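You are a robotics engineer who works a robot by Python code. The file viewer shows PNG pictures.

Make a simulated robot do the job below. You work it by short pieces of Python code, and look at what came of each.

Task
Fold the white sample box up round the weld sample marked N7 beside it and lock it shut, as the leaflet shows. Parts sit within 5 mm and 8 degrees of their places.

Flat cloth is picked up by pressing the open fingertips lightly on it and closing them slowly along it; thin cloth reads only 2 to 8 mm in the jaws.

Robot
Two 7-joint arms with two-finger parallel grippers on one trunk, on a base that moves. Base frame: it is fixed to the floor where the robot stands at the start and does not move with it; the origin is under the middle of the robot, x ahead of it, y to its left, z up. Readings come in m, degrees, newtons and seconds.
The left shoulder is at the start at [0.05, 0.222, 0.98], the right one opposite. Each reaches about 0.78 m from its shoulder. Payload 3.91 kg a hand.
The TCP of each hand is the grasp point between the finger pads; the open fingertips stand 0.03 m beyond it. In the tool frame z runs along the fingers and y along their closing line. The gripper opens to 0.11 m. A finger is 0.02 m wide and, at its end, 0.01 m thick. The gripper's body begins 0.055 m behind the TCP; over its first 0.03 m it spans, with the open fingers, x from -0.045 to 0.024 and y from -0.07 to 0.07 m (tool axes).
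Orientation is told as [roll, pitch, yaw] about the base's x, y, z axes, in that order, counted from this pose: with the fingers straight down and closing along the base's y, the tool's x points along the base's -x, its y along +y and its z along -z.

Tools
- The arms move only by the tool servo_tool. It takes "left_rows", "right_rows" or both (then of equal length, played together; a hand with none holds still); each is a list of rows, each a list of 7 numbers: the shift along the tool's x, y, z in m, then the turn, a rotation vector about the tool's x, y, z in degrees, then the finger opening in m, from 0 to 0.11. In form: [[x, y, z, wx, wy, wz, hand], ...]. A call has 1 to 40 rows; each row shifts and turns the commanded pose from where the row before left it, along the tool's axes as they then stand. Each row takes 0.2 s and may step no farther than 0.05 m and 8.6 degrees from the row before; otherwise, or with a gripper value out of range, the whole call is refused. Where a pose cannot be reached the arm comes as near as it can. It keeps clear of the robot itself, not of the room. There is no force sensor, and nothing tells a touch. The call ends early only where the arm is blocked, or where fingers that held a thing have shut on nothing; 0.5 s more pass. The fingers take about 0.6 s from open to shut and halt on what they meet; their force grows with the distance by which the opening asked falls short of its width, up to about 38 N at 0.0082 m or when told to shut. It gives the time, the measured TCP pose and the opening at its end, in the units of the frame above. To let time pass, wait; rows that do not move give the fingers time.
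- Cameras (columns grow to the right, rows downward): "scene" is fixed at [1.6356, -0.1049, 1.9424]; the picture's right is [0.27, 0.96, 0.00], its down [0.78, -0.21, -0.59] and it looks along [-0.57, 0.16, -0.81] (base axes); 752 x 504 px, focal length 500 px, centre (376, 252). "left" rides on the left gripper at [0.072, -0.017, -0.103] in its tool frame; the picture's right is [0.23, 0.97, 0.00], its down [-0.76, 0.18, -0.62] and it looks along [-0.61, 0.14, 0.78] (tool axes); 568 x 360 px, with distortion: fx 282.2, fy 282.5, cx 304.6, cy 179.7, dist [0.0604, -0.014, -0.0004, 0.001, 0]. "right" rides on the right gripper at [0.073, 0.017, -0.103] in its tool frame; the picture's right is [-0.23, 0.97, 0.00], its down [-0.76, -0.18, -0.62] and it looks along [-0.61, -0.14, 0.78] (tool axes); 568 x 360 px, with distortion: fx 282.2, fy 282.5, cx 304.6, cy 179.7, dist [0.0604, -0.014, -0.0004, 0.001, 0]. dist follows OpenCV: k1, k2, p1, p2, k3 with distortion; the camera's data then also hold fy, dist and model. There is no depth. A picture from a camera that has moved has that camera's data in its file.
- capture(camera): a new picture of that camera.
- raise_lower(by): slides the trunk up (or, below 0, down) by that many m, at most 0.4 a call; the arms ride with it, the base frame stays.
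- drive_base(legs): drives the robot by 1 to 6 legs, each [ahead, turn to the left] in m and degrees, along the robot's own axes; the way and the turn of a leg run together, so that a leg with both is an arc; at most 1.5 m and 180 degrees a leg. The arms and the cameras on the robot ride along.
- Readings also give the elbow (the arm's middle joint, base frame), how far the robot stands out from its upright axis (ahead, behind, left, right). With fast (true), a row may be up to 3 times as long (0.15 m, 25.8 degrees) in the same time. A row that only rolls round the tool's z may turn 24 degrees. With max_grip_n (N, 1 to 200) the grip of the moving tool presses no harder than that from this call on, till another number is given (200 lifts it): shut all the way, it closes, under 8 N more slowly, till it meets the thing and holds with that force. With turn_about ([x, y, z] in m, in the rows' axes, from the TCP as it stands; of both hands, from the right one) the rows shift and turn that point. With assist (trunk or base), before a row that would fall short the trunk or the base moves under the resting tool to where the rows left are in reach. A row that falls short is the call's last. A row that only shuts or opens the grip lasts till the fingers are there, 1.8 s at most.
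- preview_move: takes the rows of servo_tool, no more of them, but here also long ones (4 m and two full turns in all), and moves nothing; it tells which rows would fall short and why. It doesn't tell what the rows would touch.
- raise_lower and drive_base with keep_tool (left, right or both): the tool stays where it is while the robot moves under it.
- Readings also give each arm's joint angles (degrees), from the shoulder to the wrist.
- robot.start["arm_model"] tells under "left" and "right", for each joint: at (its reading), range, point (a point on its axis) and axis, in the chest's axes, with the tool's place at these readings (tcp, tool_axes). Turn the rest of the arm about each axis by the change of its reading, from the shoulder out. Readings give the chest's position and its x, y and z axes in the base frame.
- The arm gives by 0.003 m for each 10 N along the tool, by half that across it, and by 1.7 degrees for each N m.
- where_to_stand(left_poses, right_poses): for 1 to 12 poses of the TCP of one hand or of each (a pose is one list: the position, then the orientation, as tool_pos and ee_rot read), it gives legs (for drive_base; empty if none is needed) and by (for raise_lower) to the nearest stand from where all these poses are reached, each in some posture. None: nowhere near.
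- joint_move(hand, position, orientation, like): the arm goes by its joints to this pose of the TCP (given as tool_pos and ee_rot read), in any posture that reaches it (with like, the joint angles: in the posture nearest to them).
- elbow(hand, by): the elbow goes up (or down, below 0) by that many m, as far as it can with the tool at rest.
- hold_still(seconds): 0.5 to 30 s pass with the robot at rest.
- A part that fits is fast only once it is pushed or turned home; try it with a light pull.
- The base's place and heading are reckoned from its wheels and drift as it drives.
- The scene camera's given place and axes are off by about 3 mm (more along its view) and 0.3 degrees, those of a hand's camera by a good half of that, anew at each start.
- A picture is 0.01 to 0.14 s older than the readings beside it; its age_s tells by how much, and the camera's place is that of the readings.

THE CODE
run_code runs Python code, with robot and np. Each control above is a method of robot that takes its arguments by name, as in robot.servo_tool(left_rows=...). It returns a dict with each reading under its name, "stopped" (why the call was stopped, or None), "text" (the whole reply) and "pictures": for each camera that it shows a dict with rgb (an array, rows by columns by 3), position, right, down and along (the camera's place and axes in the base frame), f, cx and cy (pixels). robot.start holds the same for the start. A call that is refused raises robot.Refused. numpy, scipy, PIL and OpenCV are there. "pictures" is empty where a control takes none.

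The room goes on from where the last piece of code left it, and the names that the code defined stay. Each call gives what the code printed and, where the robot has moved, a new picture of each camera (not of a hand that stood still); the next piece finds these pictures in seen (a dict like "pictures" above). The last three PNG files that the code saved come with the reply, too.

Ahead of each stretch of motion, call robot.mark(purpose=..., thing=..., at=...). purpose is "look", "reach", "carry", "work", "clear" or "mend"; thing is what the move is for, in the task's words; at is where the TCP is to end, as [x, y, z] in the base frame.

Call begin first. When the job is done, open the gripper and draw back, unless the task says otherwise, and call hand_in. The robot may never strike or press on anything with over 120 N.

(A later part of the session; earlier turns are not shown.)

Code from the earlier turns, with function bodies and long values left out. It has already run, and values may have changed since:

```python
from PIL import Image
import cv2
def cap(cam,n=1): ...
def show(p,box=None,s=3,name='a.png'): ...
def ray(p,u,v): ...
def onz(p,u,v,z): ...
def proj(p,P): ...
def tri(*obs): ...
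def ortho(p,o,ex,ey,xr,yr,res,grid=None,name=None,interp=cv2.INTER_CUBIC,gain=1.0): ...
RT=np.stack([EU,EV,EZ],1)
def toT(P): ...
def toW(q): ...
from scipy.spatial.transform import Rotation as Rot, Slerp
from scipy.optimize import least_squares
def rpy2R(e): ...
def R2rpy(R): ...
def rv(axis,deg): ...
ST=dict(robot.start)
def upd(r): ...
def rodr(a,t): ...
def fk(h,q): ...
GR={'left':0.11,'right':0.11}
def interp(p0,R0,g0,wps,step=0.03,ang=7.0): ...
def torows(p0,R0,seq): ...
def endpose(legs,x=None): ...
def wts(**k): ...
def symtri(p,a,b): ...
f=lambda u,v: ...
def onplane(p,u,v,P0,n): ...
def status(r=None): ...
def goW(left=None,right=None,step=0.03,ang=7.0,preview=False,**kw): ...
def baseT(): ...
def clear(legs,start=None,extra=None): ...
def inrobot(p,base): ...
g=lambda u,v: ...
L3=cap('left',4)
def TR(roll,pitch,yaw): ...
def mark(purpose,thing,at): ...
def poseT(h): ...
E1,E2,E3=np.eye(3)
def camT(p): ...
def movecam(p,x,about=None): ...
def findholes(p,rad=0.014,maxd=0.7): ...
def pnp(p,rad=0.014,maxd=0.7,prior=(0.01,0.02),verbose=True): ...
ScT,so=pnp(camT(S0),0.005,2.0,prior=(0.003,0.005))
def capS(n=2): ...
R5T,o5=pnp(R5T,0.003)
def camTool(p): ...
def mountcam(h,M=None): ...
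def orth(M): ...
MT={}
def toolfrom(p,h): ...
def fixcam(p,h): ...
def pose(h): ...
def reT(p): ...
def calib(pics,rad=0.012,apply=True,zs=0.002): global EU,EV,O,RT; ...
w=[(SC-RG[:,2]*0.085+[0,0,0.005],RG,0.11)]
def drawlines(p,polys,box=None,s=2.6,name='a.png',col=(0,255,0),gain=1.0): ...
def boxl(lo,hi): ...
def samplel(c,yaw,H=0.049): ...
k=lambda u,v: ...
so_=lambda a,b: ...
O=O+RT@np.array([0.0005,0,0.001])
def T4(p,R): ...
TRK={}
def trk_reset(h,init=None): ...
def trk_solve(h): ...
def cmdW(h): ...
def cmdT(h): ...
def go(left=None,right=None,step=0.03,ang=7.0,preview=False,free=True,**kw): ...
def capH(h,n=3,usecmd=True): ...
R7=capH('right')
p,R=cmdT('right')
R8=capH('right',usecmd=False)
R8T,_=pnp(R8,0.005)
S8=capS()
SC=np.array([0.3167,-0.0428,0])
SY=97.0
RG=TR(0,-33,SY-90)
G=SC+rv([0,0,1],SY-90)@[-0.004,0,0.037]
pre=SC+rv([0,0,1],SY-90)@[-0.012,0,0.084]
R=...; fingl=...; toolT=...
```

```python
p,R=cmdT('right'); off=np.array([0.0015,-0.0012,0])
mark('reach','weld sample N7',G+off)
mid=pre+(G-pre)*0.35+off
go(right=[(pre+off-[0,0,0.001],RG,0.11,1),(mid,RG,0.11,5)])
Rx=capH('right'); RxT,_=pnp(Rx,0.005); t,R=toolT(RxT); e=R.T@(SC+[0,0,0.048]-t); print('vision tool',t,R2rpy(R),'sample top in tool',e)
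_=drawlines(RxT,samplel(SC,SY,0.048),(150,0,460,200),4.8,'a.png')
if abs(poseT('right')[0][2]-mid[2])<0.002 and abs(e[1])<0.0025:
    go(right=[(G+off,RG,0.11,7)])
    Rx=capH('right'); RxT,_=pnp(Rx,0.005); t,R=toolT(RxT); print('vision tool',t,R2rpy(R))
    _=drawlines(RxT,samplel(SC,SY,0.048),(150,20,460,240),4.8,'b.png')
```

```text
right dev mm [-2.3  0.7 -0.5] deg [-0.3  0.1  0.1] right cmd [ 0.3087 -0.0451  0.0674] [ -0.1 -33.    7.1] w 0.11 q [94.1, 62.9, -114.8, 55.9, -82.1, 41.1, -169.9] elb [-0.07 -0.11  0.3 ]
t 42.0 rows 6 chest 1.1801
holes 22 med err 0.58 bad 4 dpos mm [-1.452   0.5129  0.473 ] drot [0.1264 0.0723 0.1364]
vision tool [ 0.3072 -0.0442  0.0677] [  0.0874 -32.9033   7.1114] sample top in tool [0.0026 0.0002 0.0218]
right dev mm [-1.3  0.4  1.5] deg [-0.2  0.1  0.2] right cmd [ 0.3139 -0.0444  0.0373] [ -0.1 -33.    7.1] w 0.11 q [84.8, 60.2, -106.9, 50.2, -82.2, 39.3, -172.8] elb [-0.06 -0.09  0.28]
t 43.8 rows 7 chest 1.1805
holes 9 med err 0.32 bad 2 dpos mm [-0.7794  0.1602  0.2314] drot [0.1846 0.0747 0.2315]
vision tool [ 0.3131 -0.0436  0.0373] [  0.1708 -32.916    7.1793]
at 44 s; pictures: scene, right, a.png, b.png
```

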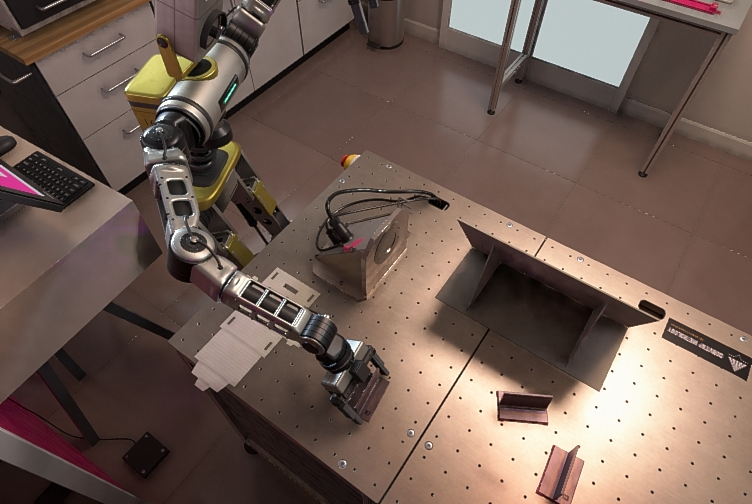

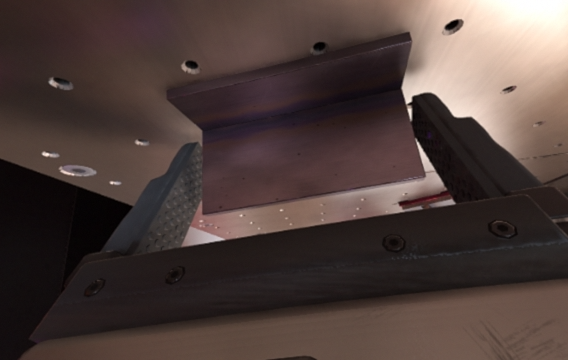

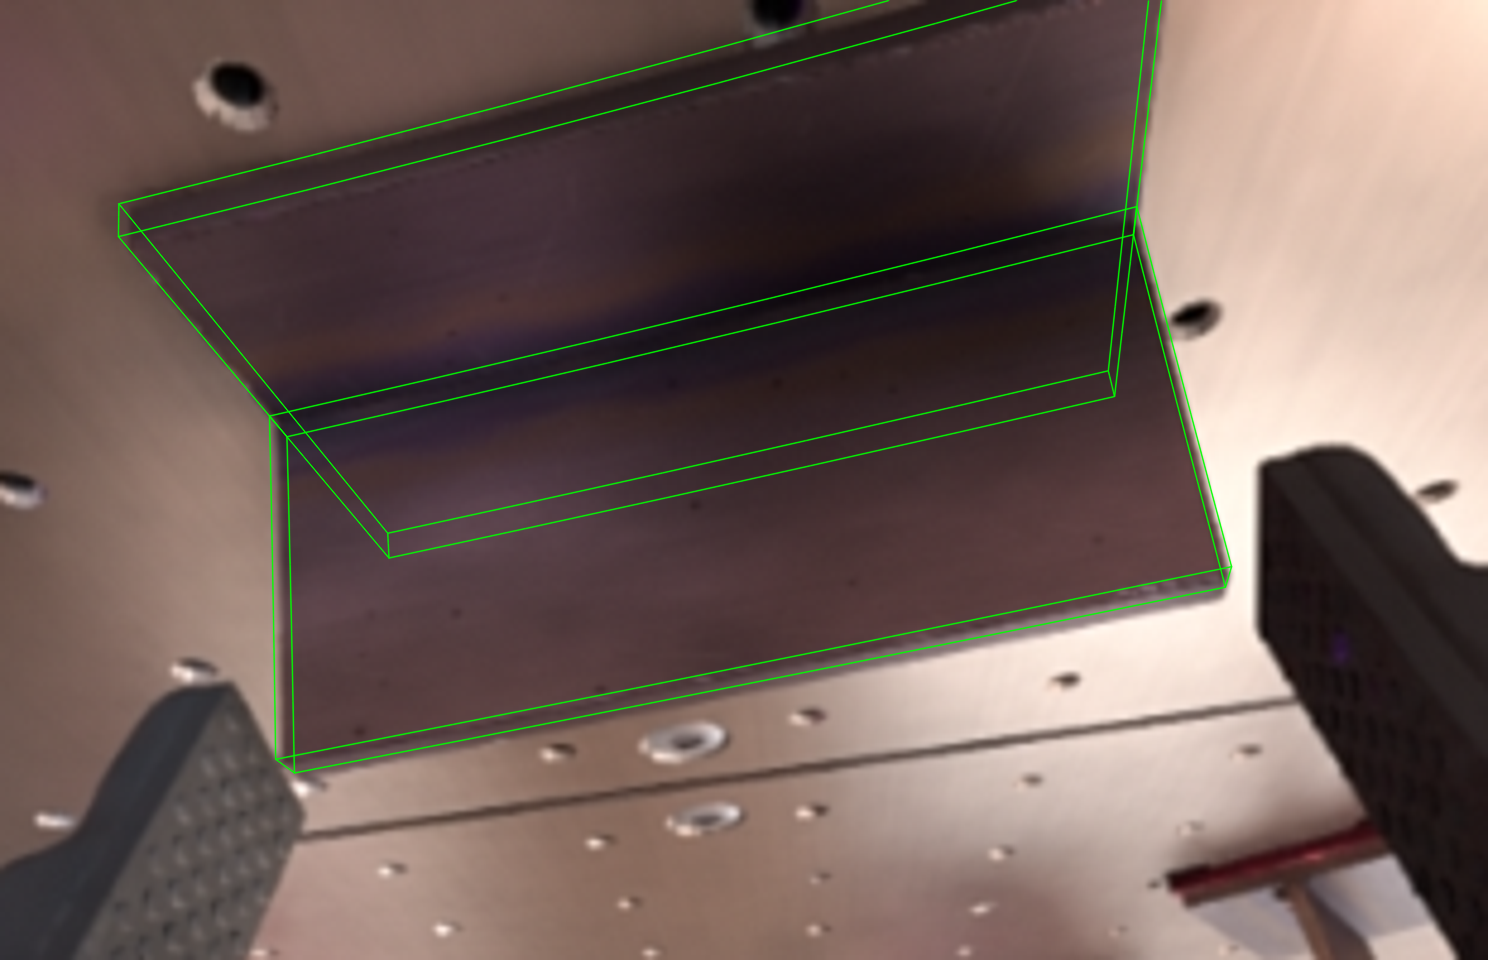

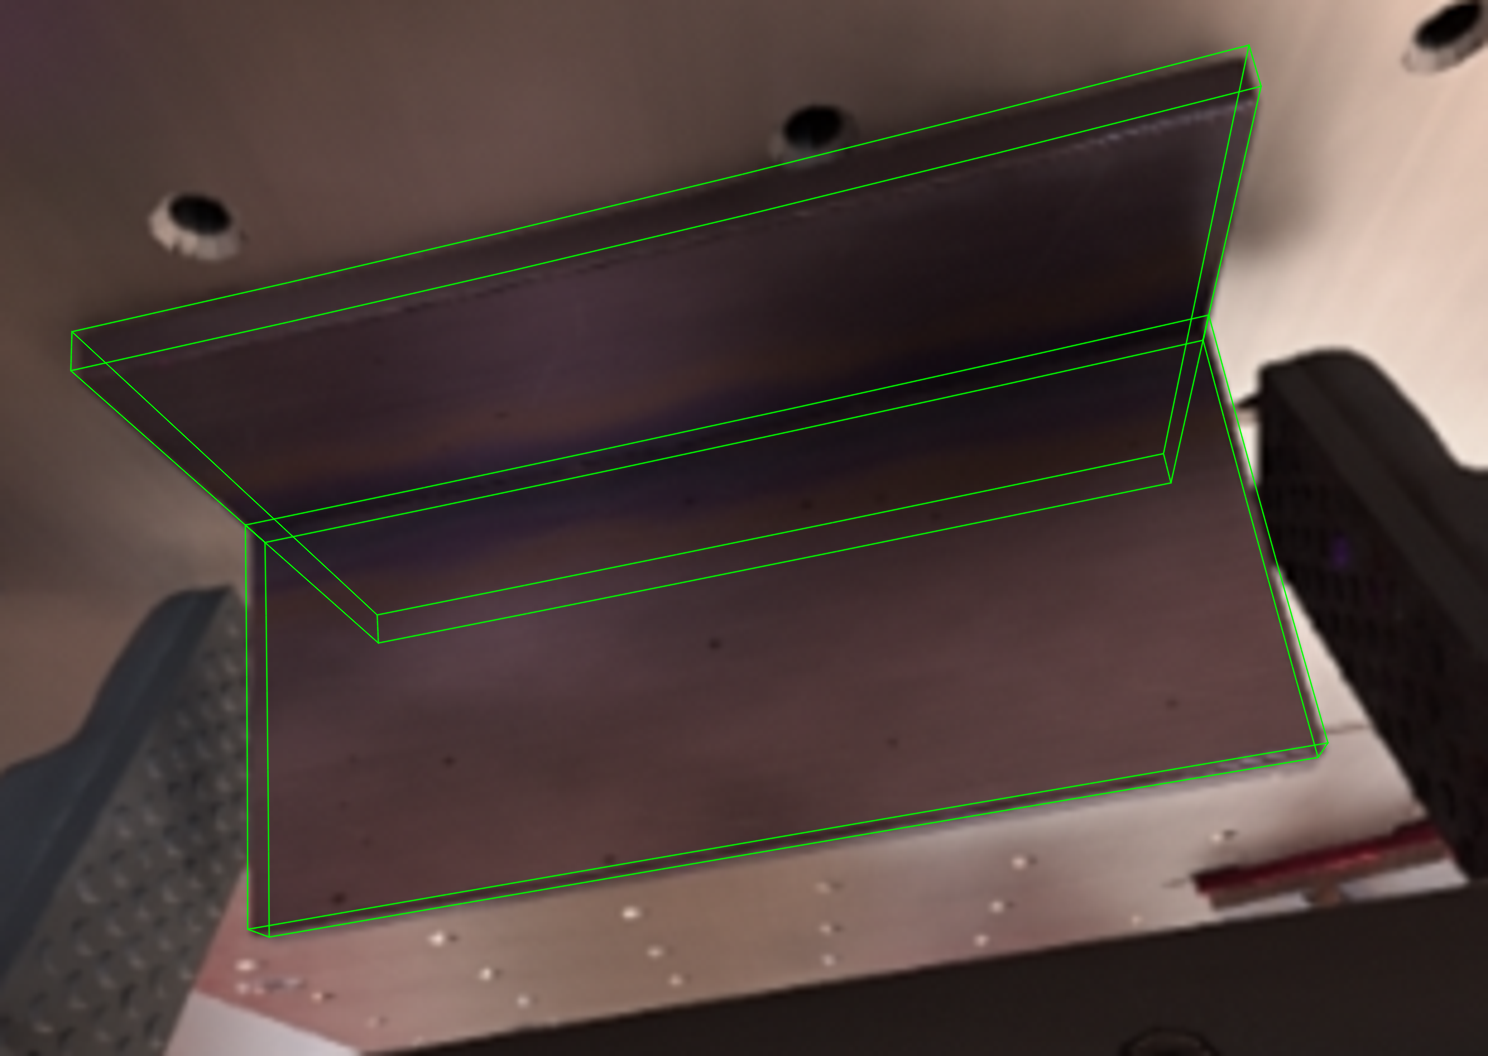

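```python
p,R=cmdT('right')
go(right=[(p,R,0.088,1)],free=False)
R10=capH('right'); R10T,_=pnp(R10,0.005); tG,RGv=toolT(R10T); print(tG,R2rpy(RGv))
_=drawlines(R10T,samplel(SC,SY,0.048),(150,20,460,240),4.8,'b.png')
# epipolar check of the cable loop
pts=[(290+215/8,170+580/8),(290+250/8,170+637/8),(290+320/8,170+628/8),(290+400/8,170+603/8)]
polys=[]
for u_,v_ in pts:
    polys.append([onz(ScT,u_,v_,z) for z in (0.0,0.05,0.1,0.15,0.2)]); print(np.array(polys[-1]).round(3).tolist())
im=drawlines(R5T,polys,(400,0,568,220),5,None)
for P in polys:
    for q_,z in zip(P,(0,5,10,15,20)):
        a,b=(proj(R5T,q_[None])[0]-[400,0])*5; cv2.putText(im,str(z),(int(a),int(b)),0,0.5,(255,255,0),1)
Image.fromarray(im).save('a.png')
show(L3,(340,0,568,120),6,'c.png')
```

```text
right dev mm [-0.8  0.5  1.5] deg [-0.2  0.   0.2] right cmd [ 0.3139 -0.0444  0.0373] [ -0.1 -33.    7.1] w 0.0996 q [84.9, 60.2, -107.0, 50.2, -82.2, 39.2, -172.8] elb [-0.06 -0.09  0.28]
t 44.3 rows 1 chest 1.1804
holes 10 med err 0.32 bad 2 dpos mm [-0.5782  0.7026  0.1917] drot [ 0.105  -0.0579  0.1173]
[ 0.3134 -0.0434  0.0376] [  0.0572 -33.0376   7.1267]
[[-0.037, 0.222, 0.0], [-0.009, 0.195, 0.05], [0.019, 0.168, 0.1], [0.047, 0.14, 0.15], [0.075, 0.113, 0.2]]
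[[-0.013, 0.21, 0.0], [0.014, 0.184, 0.05], [0.041, 0.157, 0.1], [0.068, 0.13, 0.15], [0.095, 0.103, 0.2]]
[[0.004, 0.226, 0.0], [0.03, 0.199, 0.05], [0.056, 0.171, 0.1], [0.082, 0.144, 0.15], [0.108, 0.116, 0.2]]
[[0.019, 0.25, 0.0], [0.045, 0.221, 0.05], [0.07, 0.193, 0.1], [0.095, 0.164, 0.15], [0.121, 0.135, 0.2]]
at 44 s; pictures: scene, right, b.png, a.png, c.png
```

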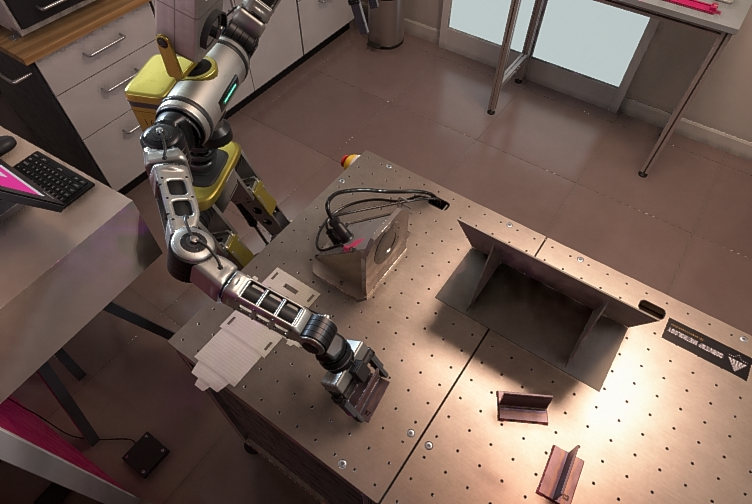

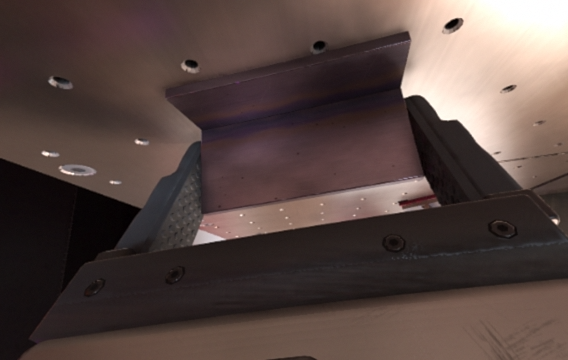

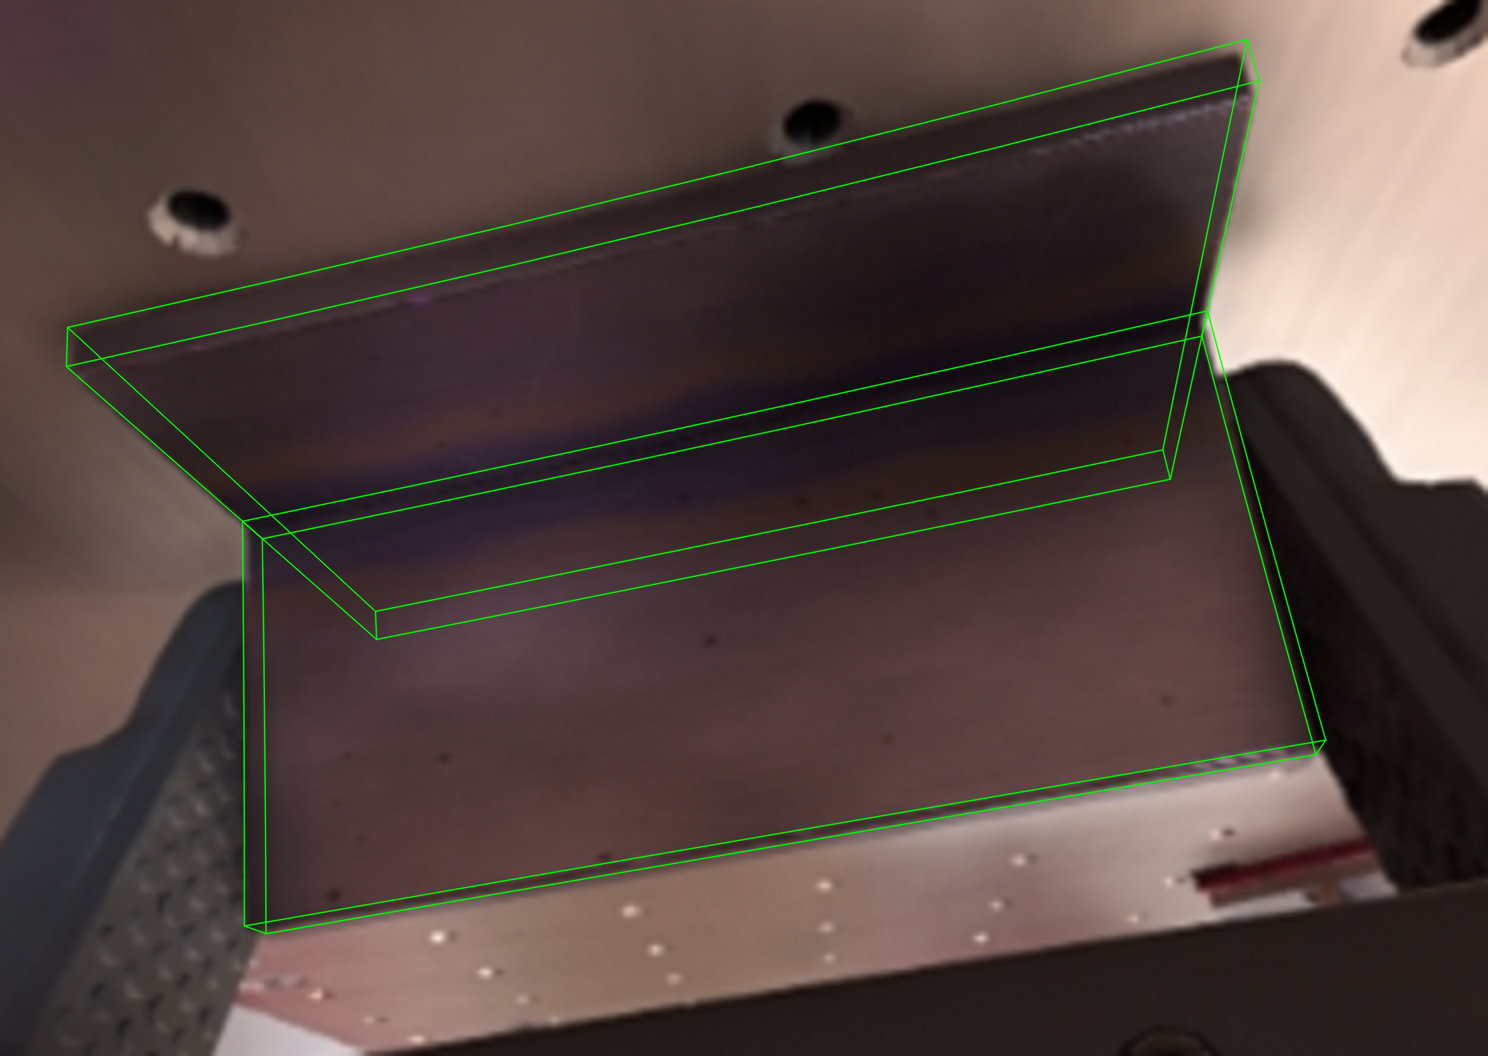

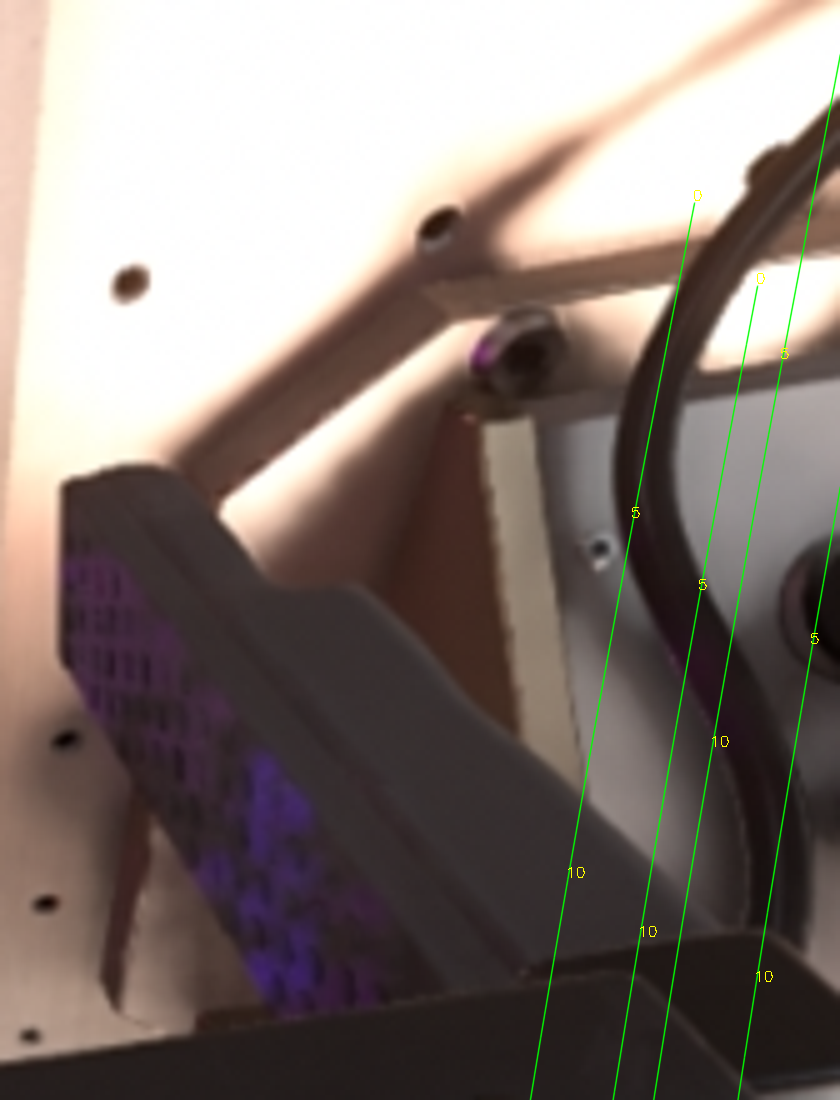

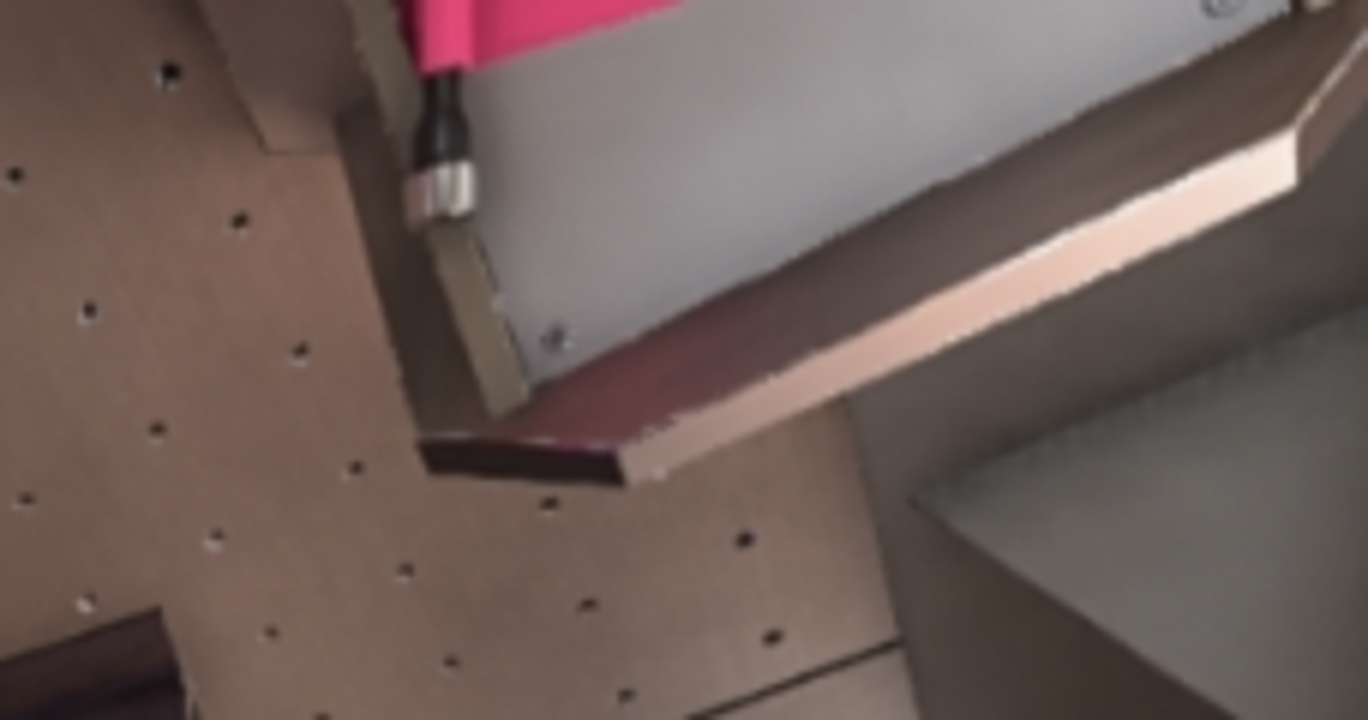

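```python
BC=np.array([0.0012,-0.0005,0]); BY=0.5; TH=0.0026
p,R=cmdT('right'); RP=TR(0,-33,BY-90); PL=BC+rv([0,0,1],BY-90)@[-0.004,0,0.0375+TH]
w=[(p+[-0.004,0,0.012],R,None,2),(p+[-0.03,0,0.04],TR(0,-33,-3),None,2),([0.12,-0.03,0.085],TR(0,-33,-50),None,7),(PL+[0.008,-0.003,0.03],TR(0,-33,-87),None,6),(PL+[0,0,0.010],RP,None,3)]
if go(right=w,preview=True):
    mark('carry','weld sample N7',PL)
    go(right=w,free=False)
    R11=capH('right',usecmd=False); R11T,_=pnp(R11,0.005); t,R=toolT(R11T); print('vision tool',t,R2rpy(R)); S11=capS()
    base=[np.array([[-.06,-.0425,TH],[.06,-.0425,TH],[.06,.0425,TH],[-.06,.0425,TH],[-.06,-.0425,TH]])@rv([0,0,1],BY).T+BC]
    _=drawlines(R11T,samplel(BC+[0,0,TH+0.01],BY,0.048)+base,(60,0,520,240),3.3,'a.png')
    _=drawlines(S11,samplel(BC+[0,0,TH+0.01],BY,0.048)+base,(200,240,340,370),9,'b.png',gain=1.2)
```

```text
20 every row is in reach
right dev mm [-0.1 -0.4 -0.6] deg [ 0.1 -0.1  0.1] right cmd [0.0012 0.0035 0.0501] [  0.  -33.  -89.5] w 0.0997 q [94.1, 73.4, -114.0, 120.5, -109.9, 103.4, -18.3] elb [-0.11 -0.15  0.3 ]
t 48.7 rows 20 chest 1.1813
holes 3 med err 0.03 bad 0 dpos mm [ 2.6108  1.4599 -4.207 ] drot [-0.5124 -0.4077 -0.084 ]
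vision tool [0.0038 0.0041 0.0462] [  0.5515 -33.4648 -89.7688]
at 49 s; pictures: scene, right, a.png, b.png
```

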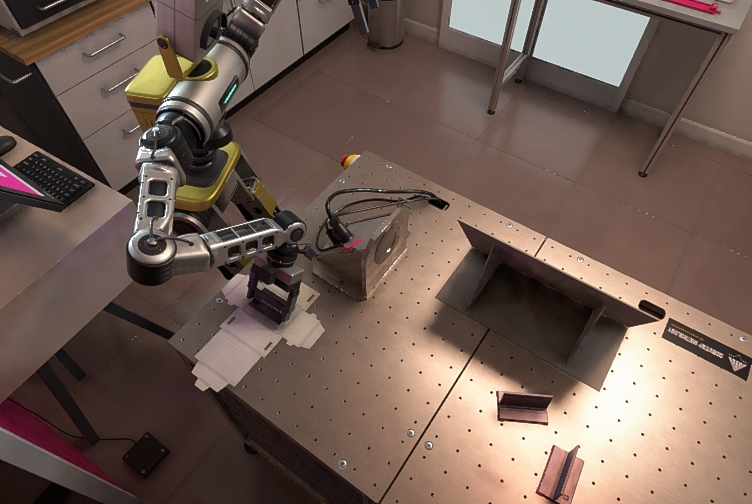

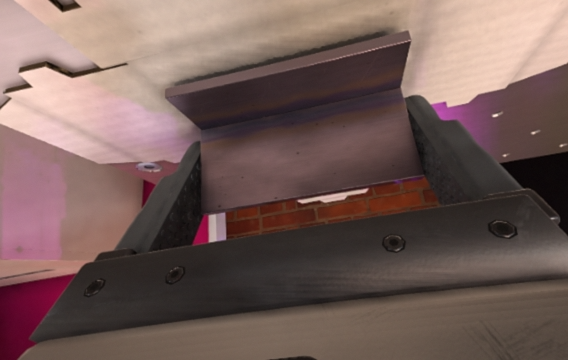

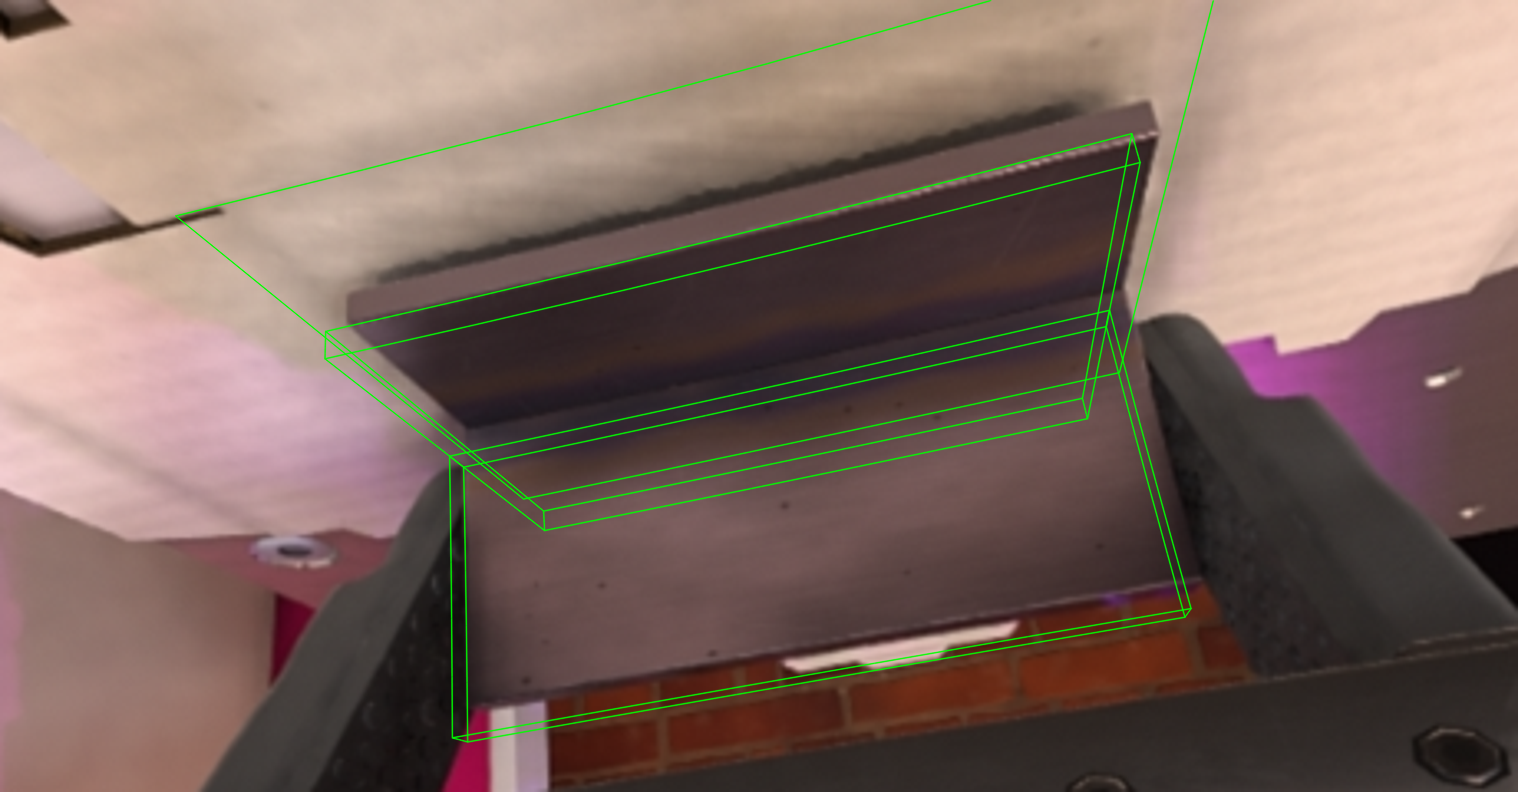

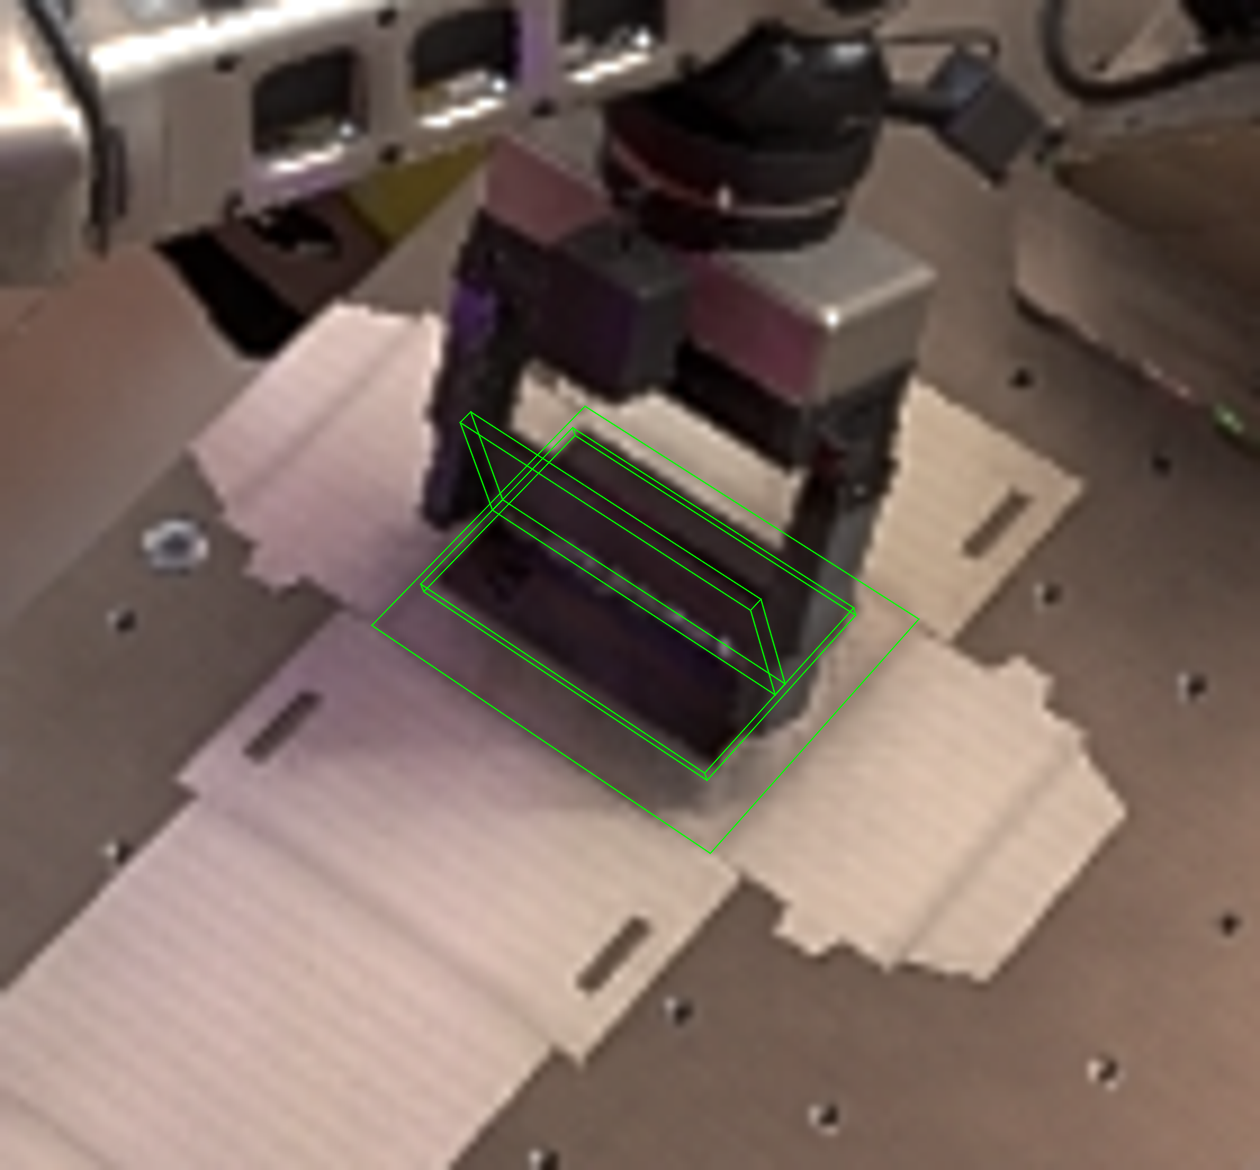

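```python
DM=dict(a=0.060,b=0.0425,hs=0.059,ws=0.041,df=0.0235,hf=0.059,wf=0.0712,hb=0.0625,ll=0.0885,wl=0.0633,fl=0.0305,tl=0.016,hz=0.0013)
def panels(st):
    D=DM; g=lambda k:st.get(k,0.0)
    B=T4([st['u'],st['v'],D['hz']+g('z')],rv([0,0,1],st['yaw']))
    def ch(P,yaw,d,ang): return P@T4(np.zeros(3),rv([0,0,1],yaw))@T4([d,0,0],rv([0,1,0],-ang))
    sym=lambda L:L+[(x,-y) for x,y in L[::-1]]
    rect=lambda x0,x1,y0,y1:[(x0,y0),(x1,y0),(x1,y1),(x0,y1)]
    out={'base':(B,[rect(-D['a'],D['a'],-D['b'],D['b'])])}
    for k,yaw in (('far',0),('near',180)):
        T=ch(B,yaw,D['a'],g(k)); w_=D['ws']
        out[k]=(T,[sym([(0,w_),(0.027,w_),(0.0295,w_+0.008),(0.043,w_+0.008),(0.0455,w_),(D['hs'],w_)])])
        out['d'+k]=(ch(T,0,D['hs'],g('d'+k)),[sym([(0,0.038),(D['df'],0.0295)])])
    sl=[rect(0.0235,0.0475,s*0.0554,s*0.062) for s in (1,-1)]
    out['front']=(ch(B,90,D['b'],g('front')),[rect(0,D['hf'],-D['wf'],D['wf']),rect(0.0227,0.0345,-0.0208,0.0208)]+sl)
    T=ch(B,-90,D['b'],g('back')); out['back']=(T,[rect(0,D['hb'],-D['wf'],D['wf'])]+sl)
    T=ch(T,0,D['hb'],g('lid')); out['lid']=(T,[rect(0,D['ll'],-D['wl'],D['wl'])])
    T=ch(T,0,D['ll'],g('flap')); out['flap']=(T,[sym([(0,0.048),(D['fl'],0.0405)])])
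    T=ch(T,0,D['fl'],g('tongue')); out['tongue']=(T,[sym([(0,0.018),(D['tl'],0.0135)])])
    return out
def blankl(st,faces=(1,),only=None):
    L=[]
    for k,(T,polys) in panels(st).items():
        if only and k not in only: continue
        for P in polys:
            for f_ in faces:
                z=(TH if f_ else 0)-DM['hz']; Q=np.array([(x,y,z) for x,y in P+P[:1]]); L.append(Q@T[:3,:3].T+T[:3,3])
    return L
BX=dict(u=0.0012,v=-0.0005,yaw=0.5)
_=drawlines(R11,samplel(BC+[0,0,TH+0.01],BY,0.048)+blankl(BX),(0,0,568,240),2.8,'a.png')
_=drawlines(R5T,blankl(BX),(30,0,430,220),3.9,'b.png')
_=drawlines(ScT,blankl(BX),(185,260,335,400),9,'c.png')
```

```text
at 49 s; pictures: a.png, b.png, c.png
```

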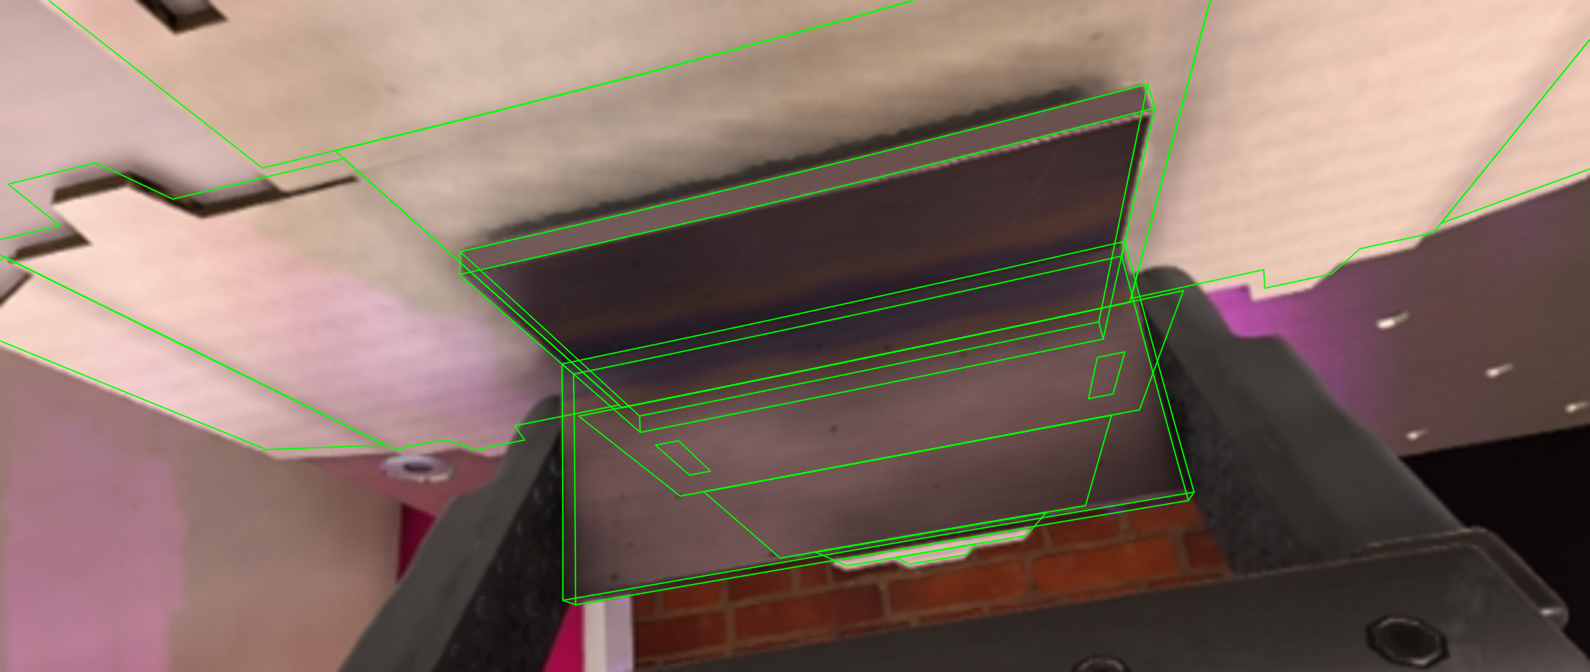

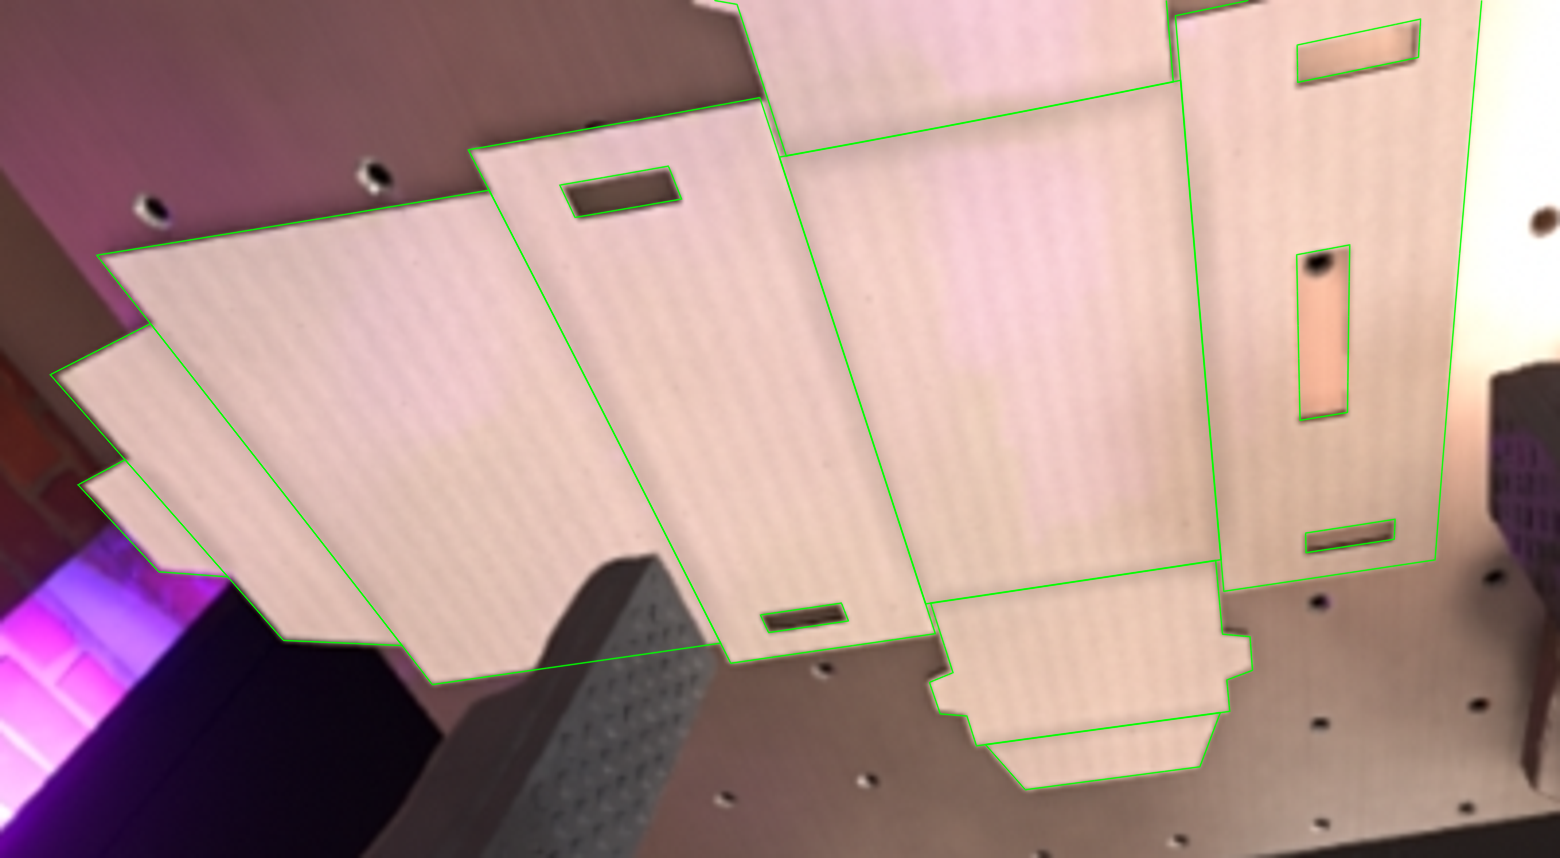

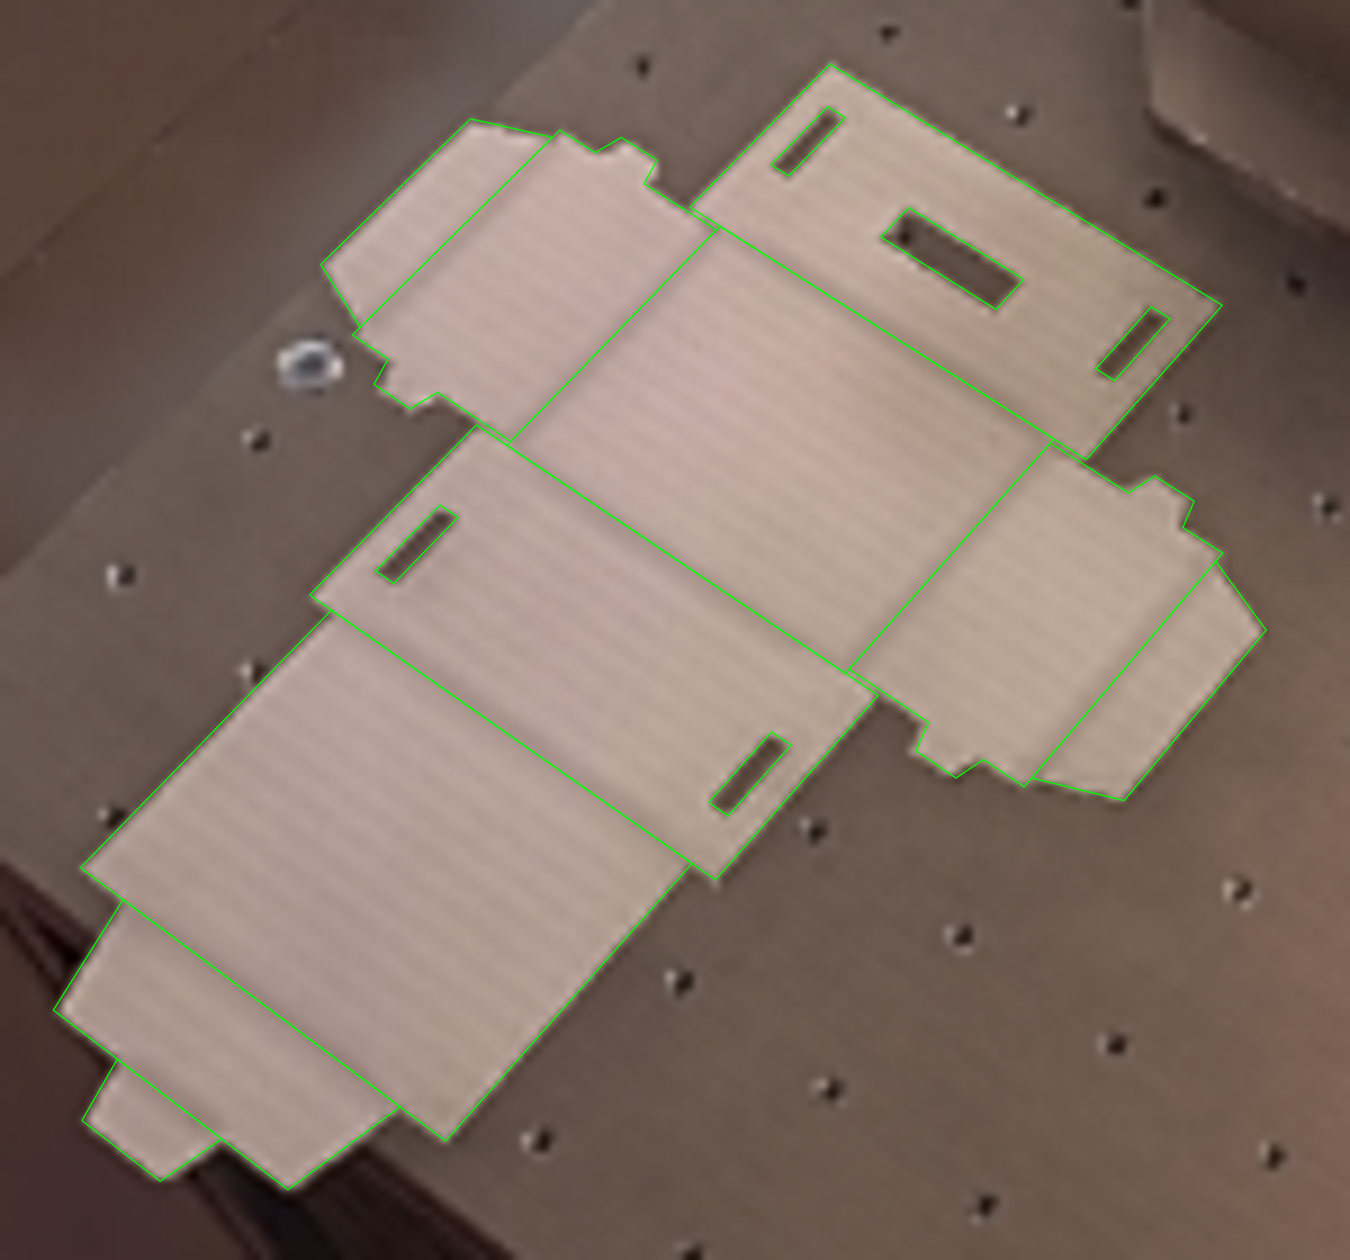

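```python
def bpt(st,k,x,y,top=True):
    T=panels(st)[k][0]; return T[:3,:3]@[x,y,(TH if top else 0)-DM['hz']]+T[:3,3]
def pnp_pts(p,P,uv,holes=True,prior=(0.004,0.005)):
    P=list(P); uv=list(uv)
    if holes:
        for o in findholes(p,0.008): P.append(o[0]); uv.append(o[1])
    P=np.array(P); uv=np.array(uv)
    s=least_squares(lambda x: np.r_[(proj(movecam(p,x),P)-uv).ravel()/0.5,x[:3]/prior[0],x[3:]/prior[1]],np.zeros(6),loss='soft_l1',x_scale=0.001)
    q=movecam(p,s.x); print('dpos mm',s.x[:3]*1000,'drot',np.degrees(s.x[3:]),'err',np.linalg.norm(proj(q,P)-uv,axis=1).round(1)); return q
c=[((-0.0895,0.049),(130,185)),((-0.103,0.049),(54,202)),((-0.087,0.041),(205,216)),((-0.1055,0.041),(91,242)),((0.0895,-0.049),(1253,300)),((0.087,-0.041),(1250,285)),((0.103,-0.049),(1313,287)),((0.1055,-0.041),(1340,264)),((0.119,-0.041),(1417,248)),((-0.1425,-0.0295),(274,458))]
R11T=pnp_pts(R11,[bpt(BX,'base',*a) for a,b in c],[np.array(b)/2.8-.5 for a,b in c])
t,R=toolT(R11T); print('vision tool',t,R2rpy(R))
ST_tool=RGv.T@(SC+[0.0003,0,0]-tG); s_now=t+R@ST_tool; print('sample now',s_now)
_=drawlines(R11T,samplel(s_now,BY,0.048)+blankl(BX,(0,1)),(0,0,250,180),6,'a.png')
_=drawlines(S11,samplel(s_now,BY,0.048)+fingl(t,R,0.1),(220,260,330,350),12,'b.png',gain=1.8)
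```

```text
dpos mm [1.3982 4.9036 0.9128] drot [ 0.086   0.1802 -0.0459] err [0.4 2.7 1.2 1.  0.1 1.  1.7 1.7 0.7 3.3 0.7 1.1 1.5]
vision tool [0.0022 0.008  0.0503] [ -0.1449 -32.8616 -89.3502]
sample now [0.0023 0.0045 0.0127]
at 49 s; pictures: a.png, b.png
```

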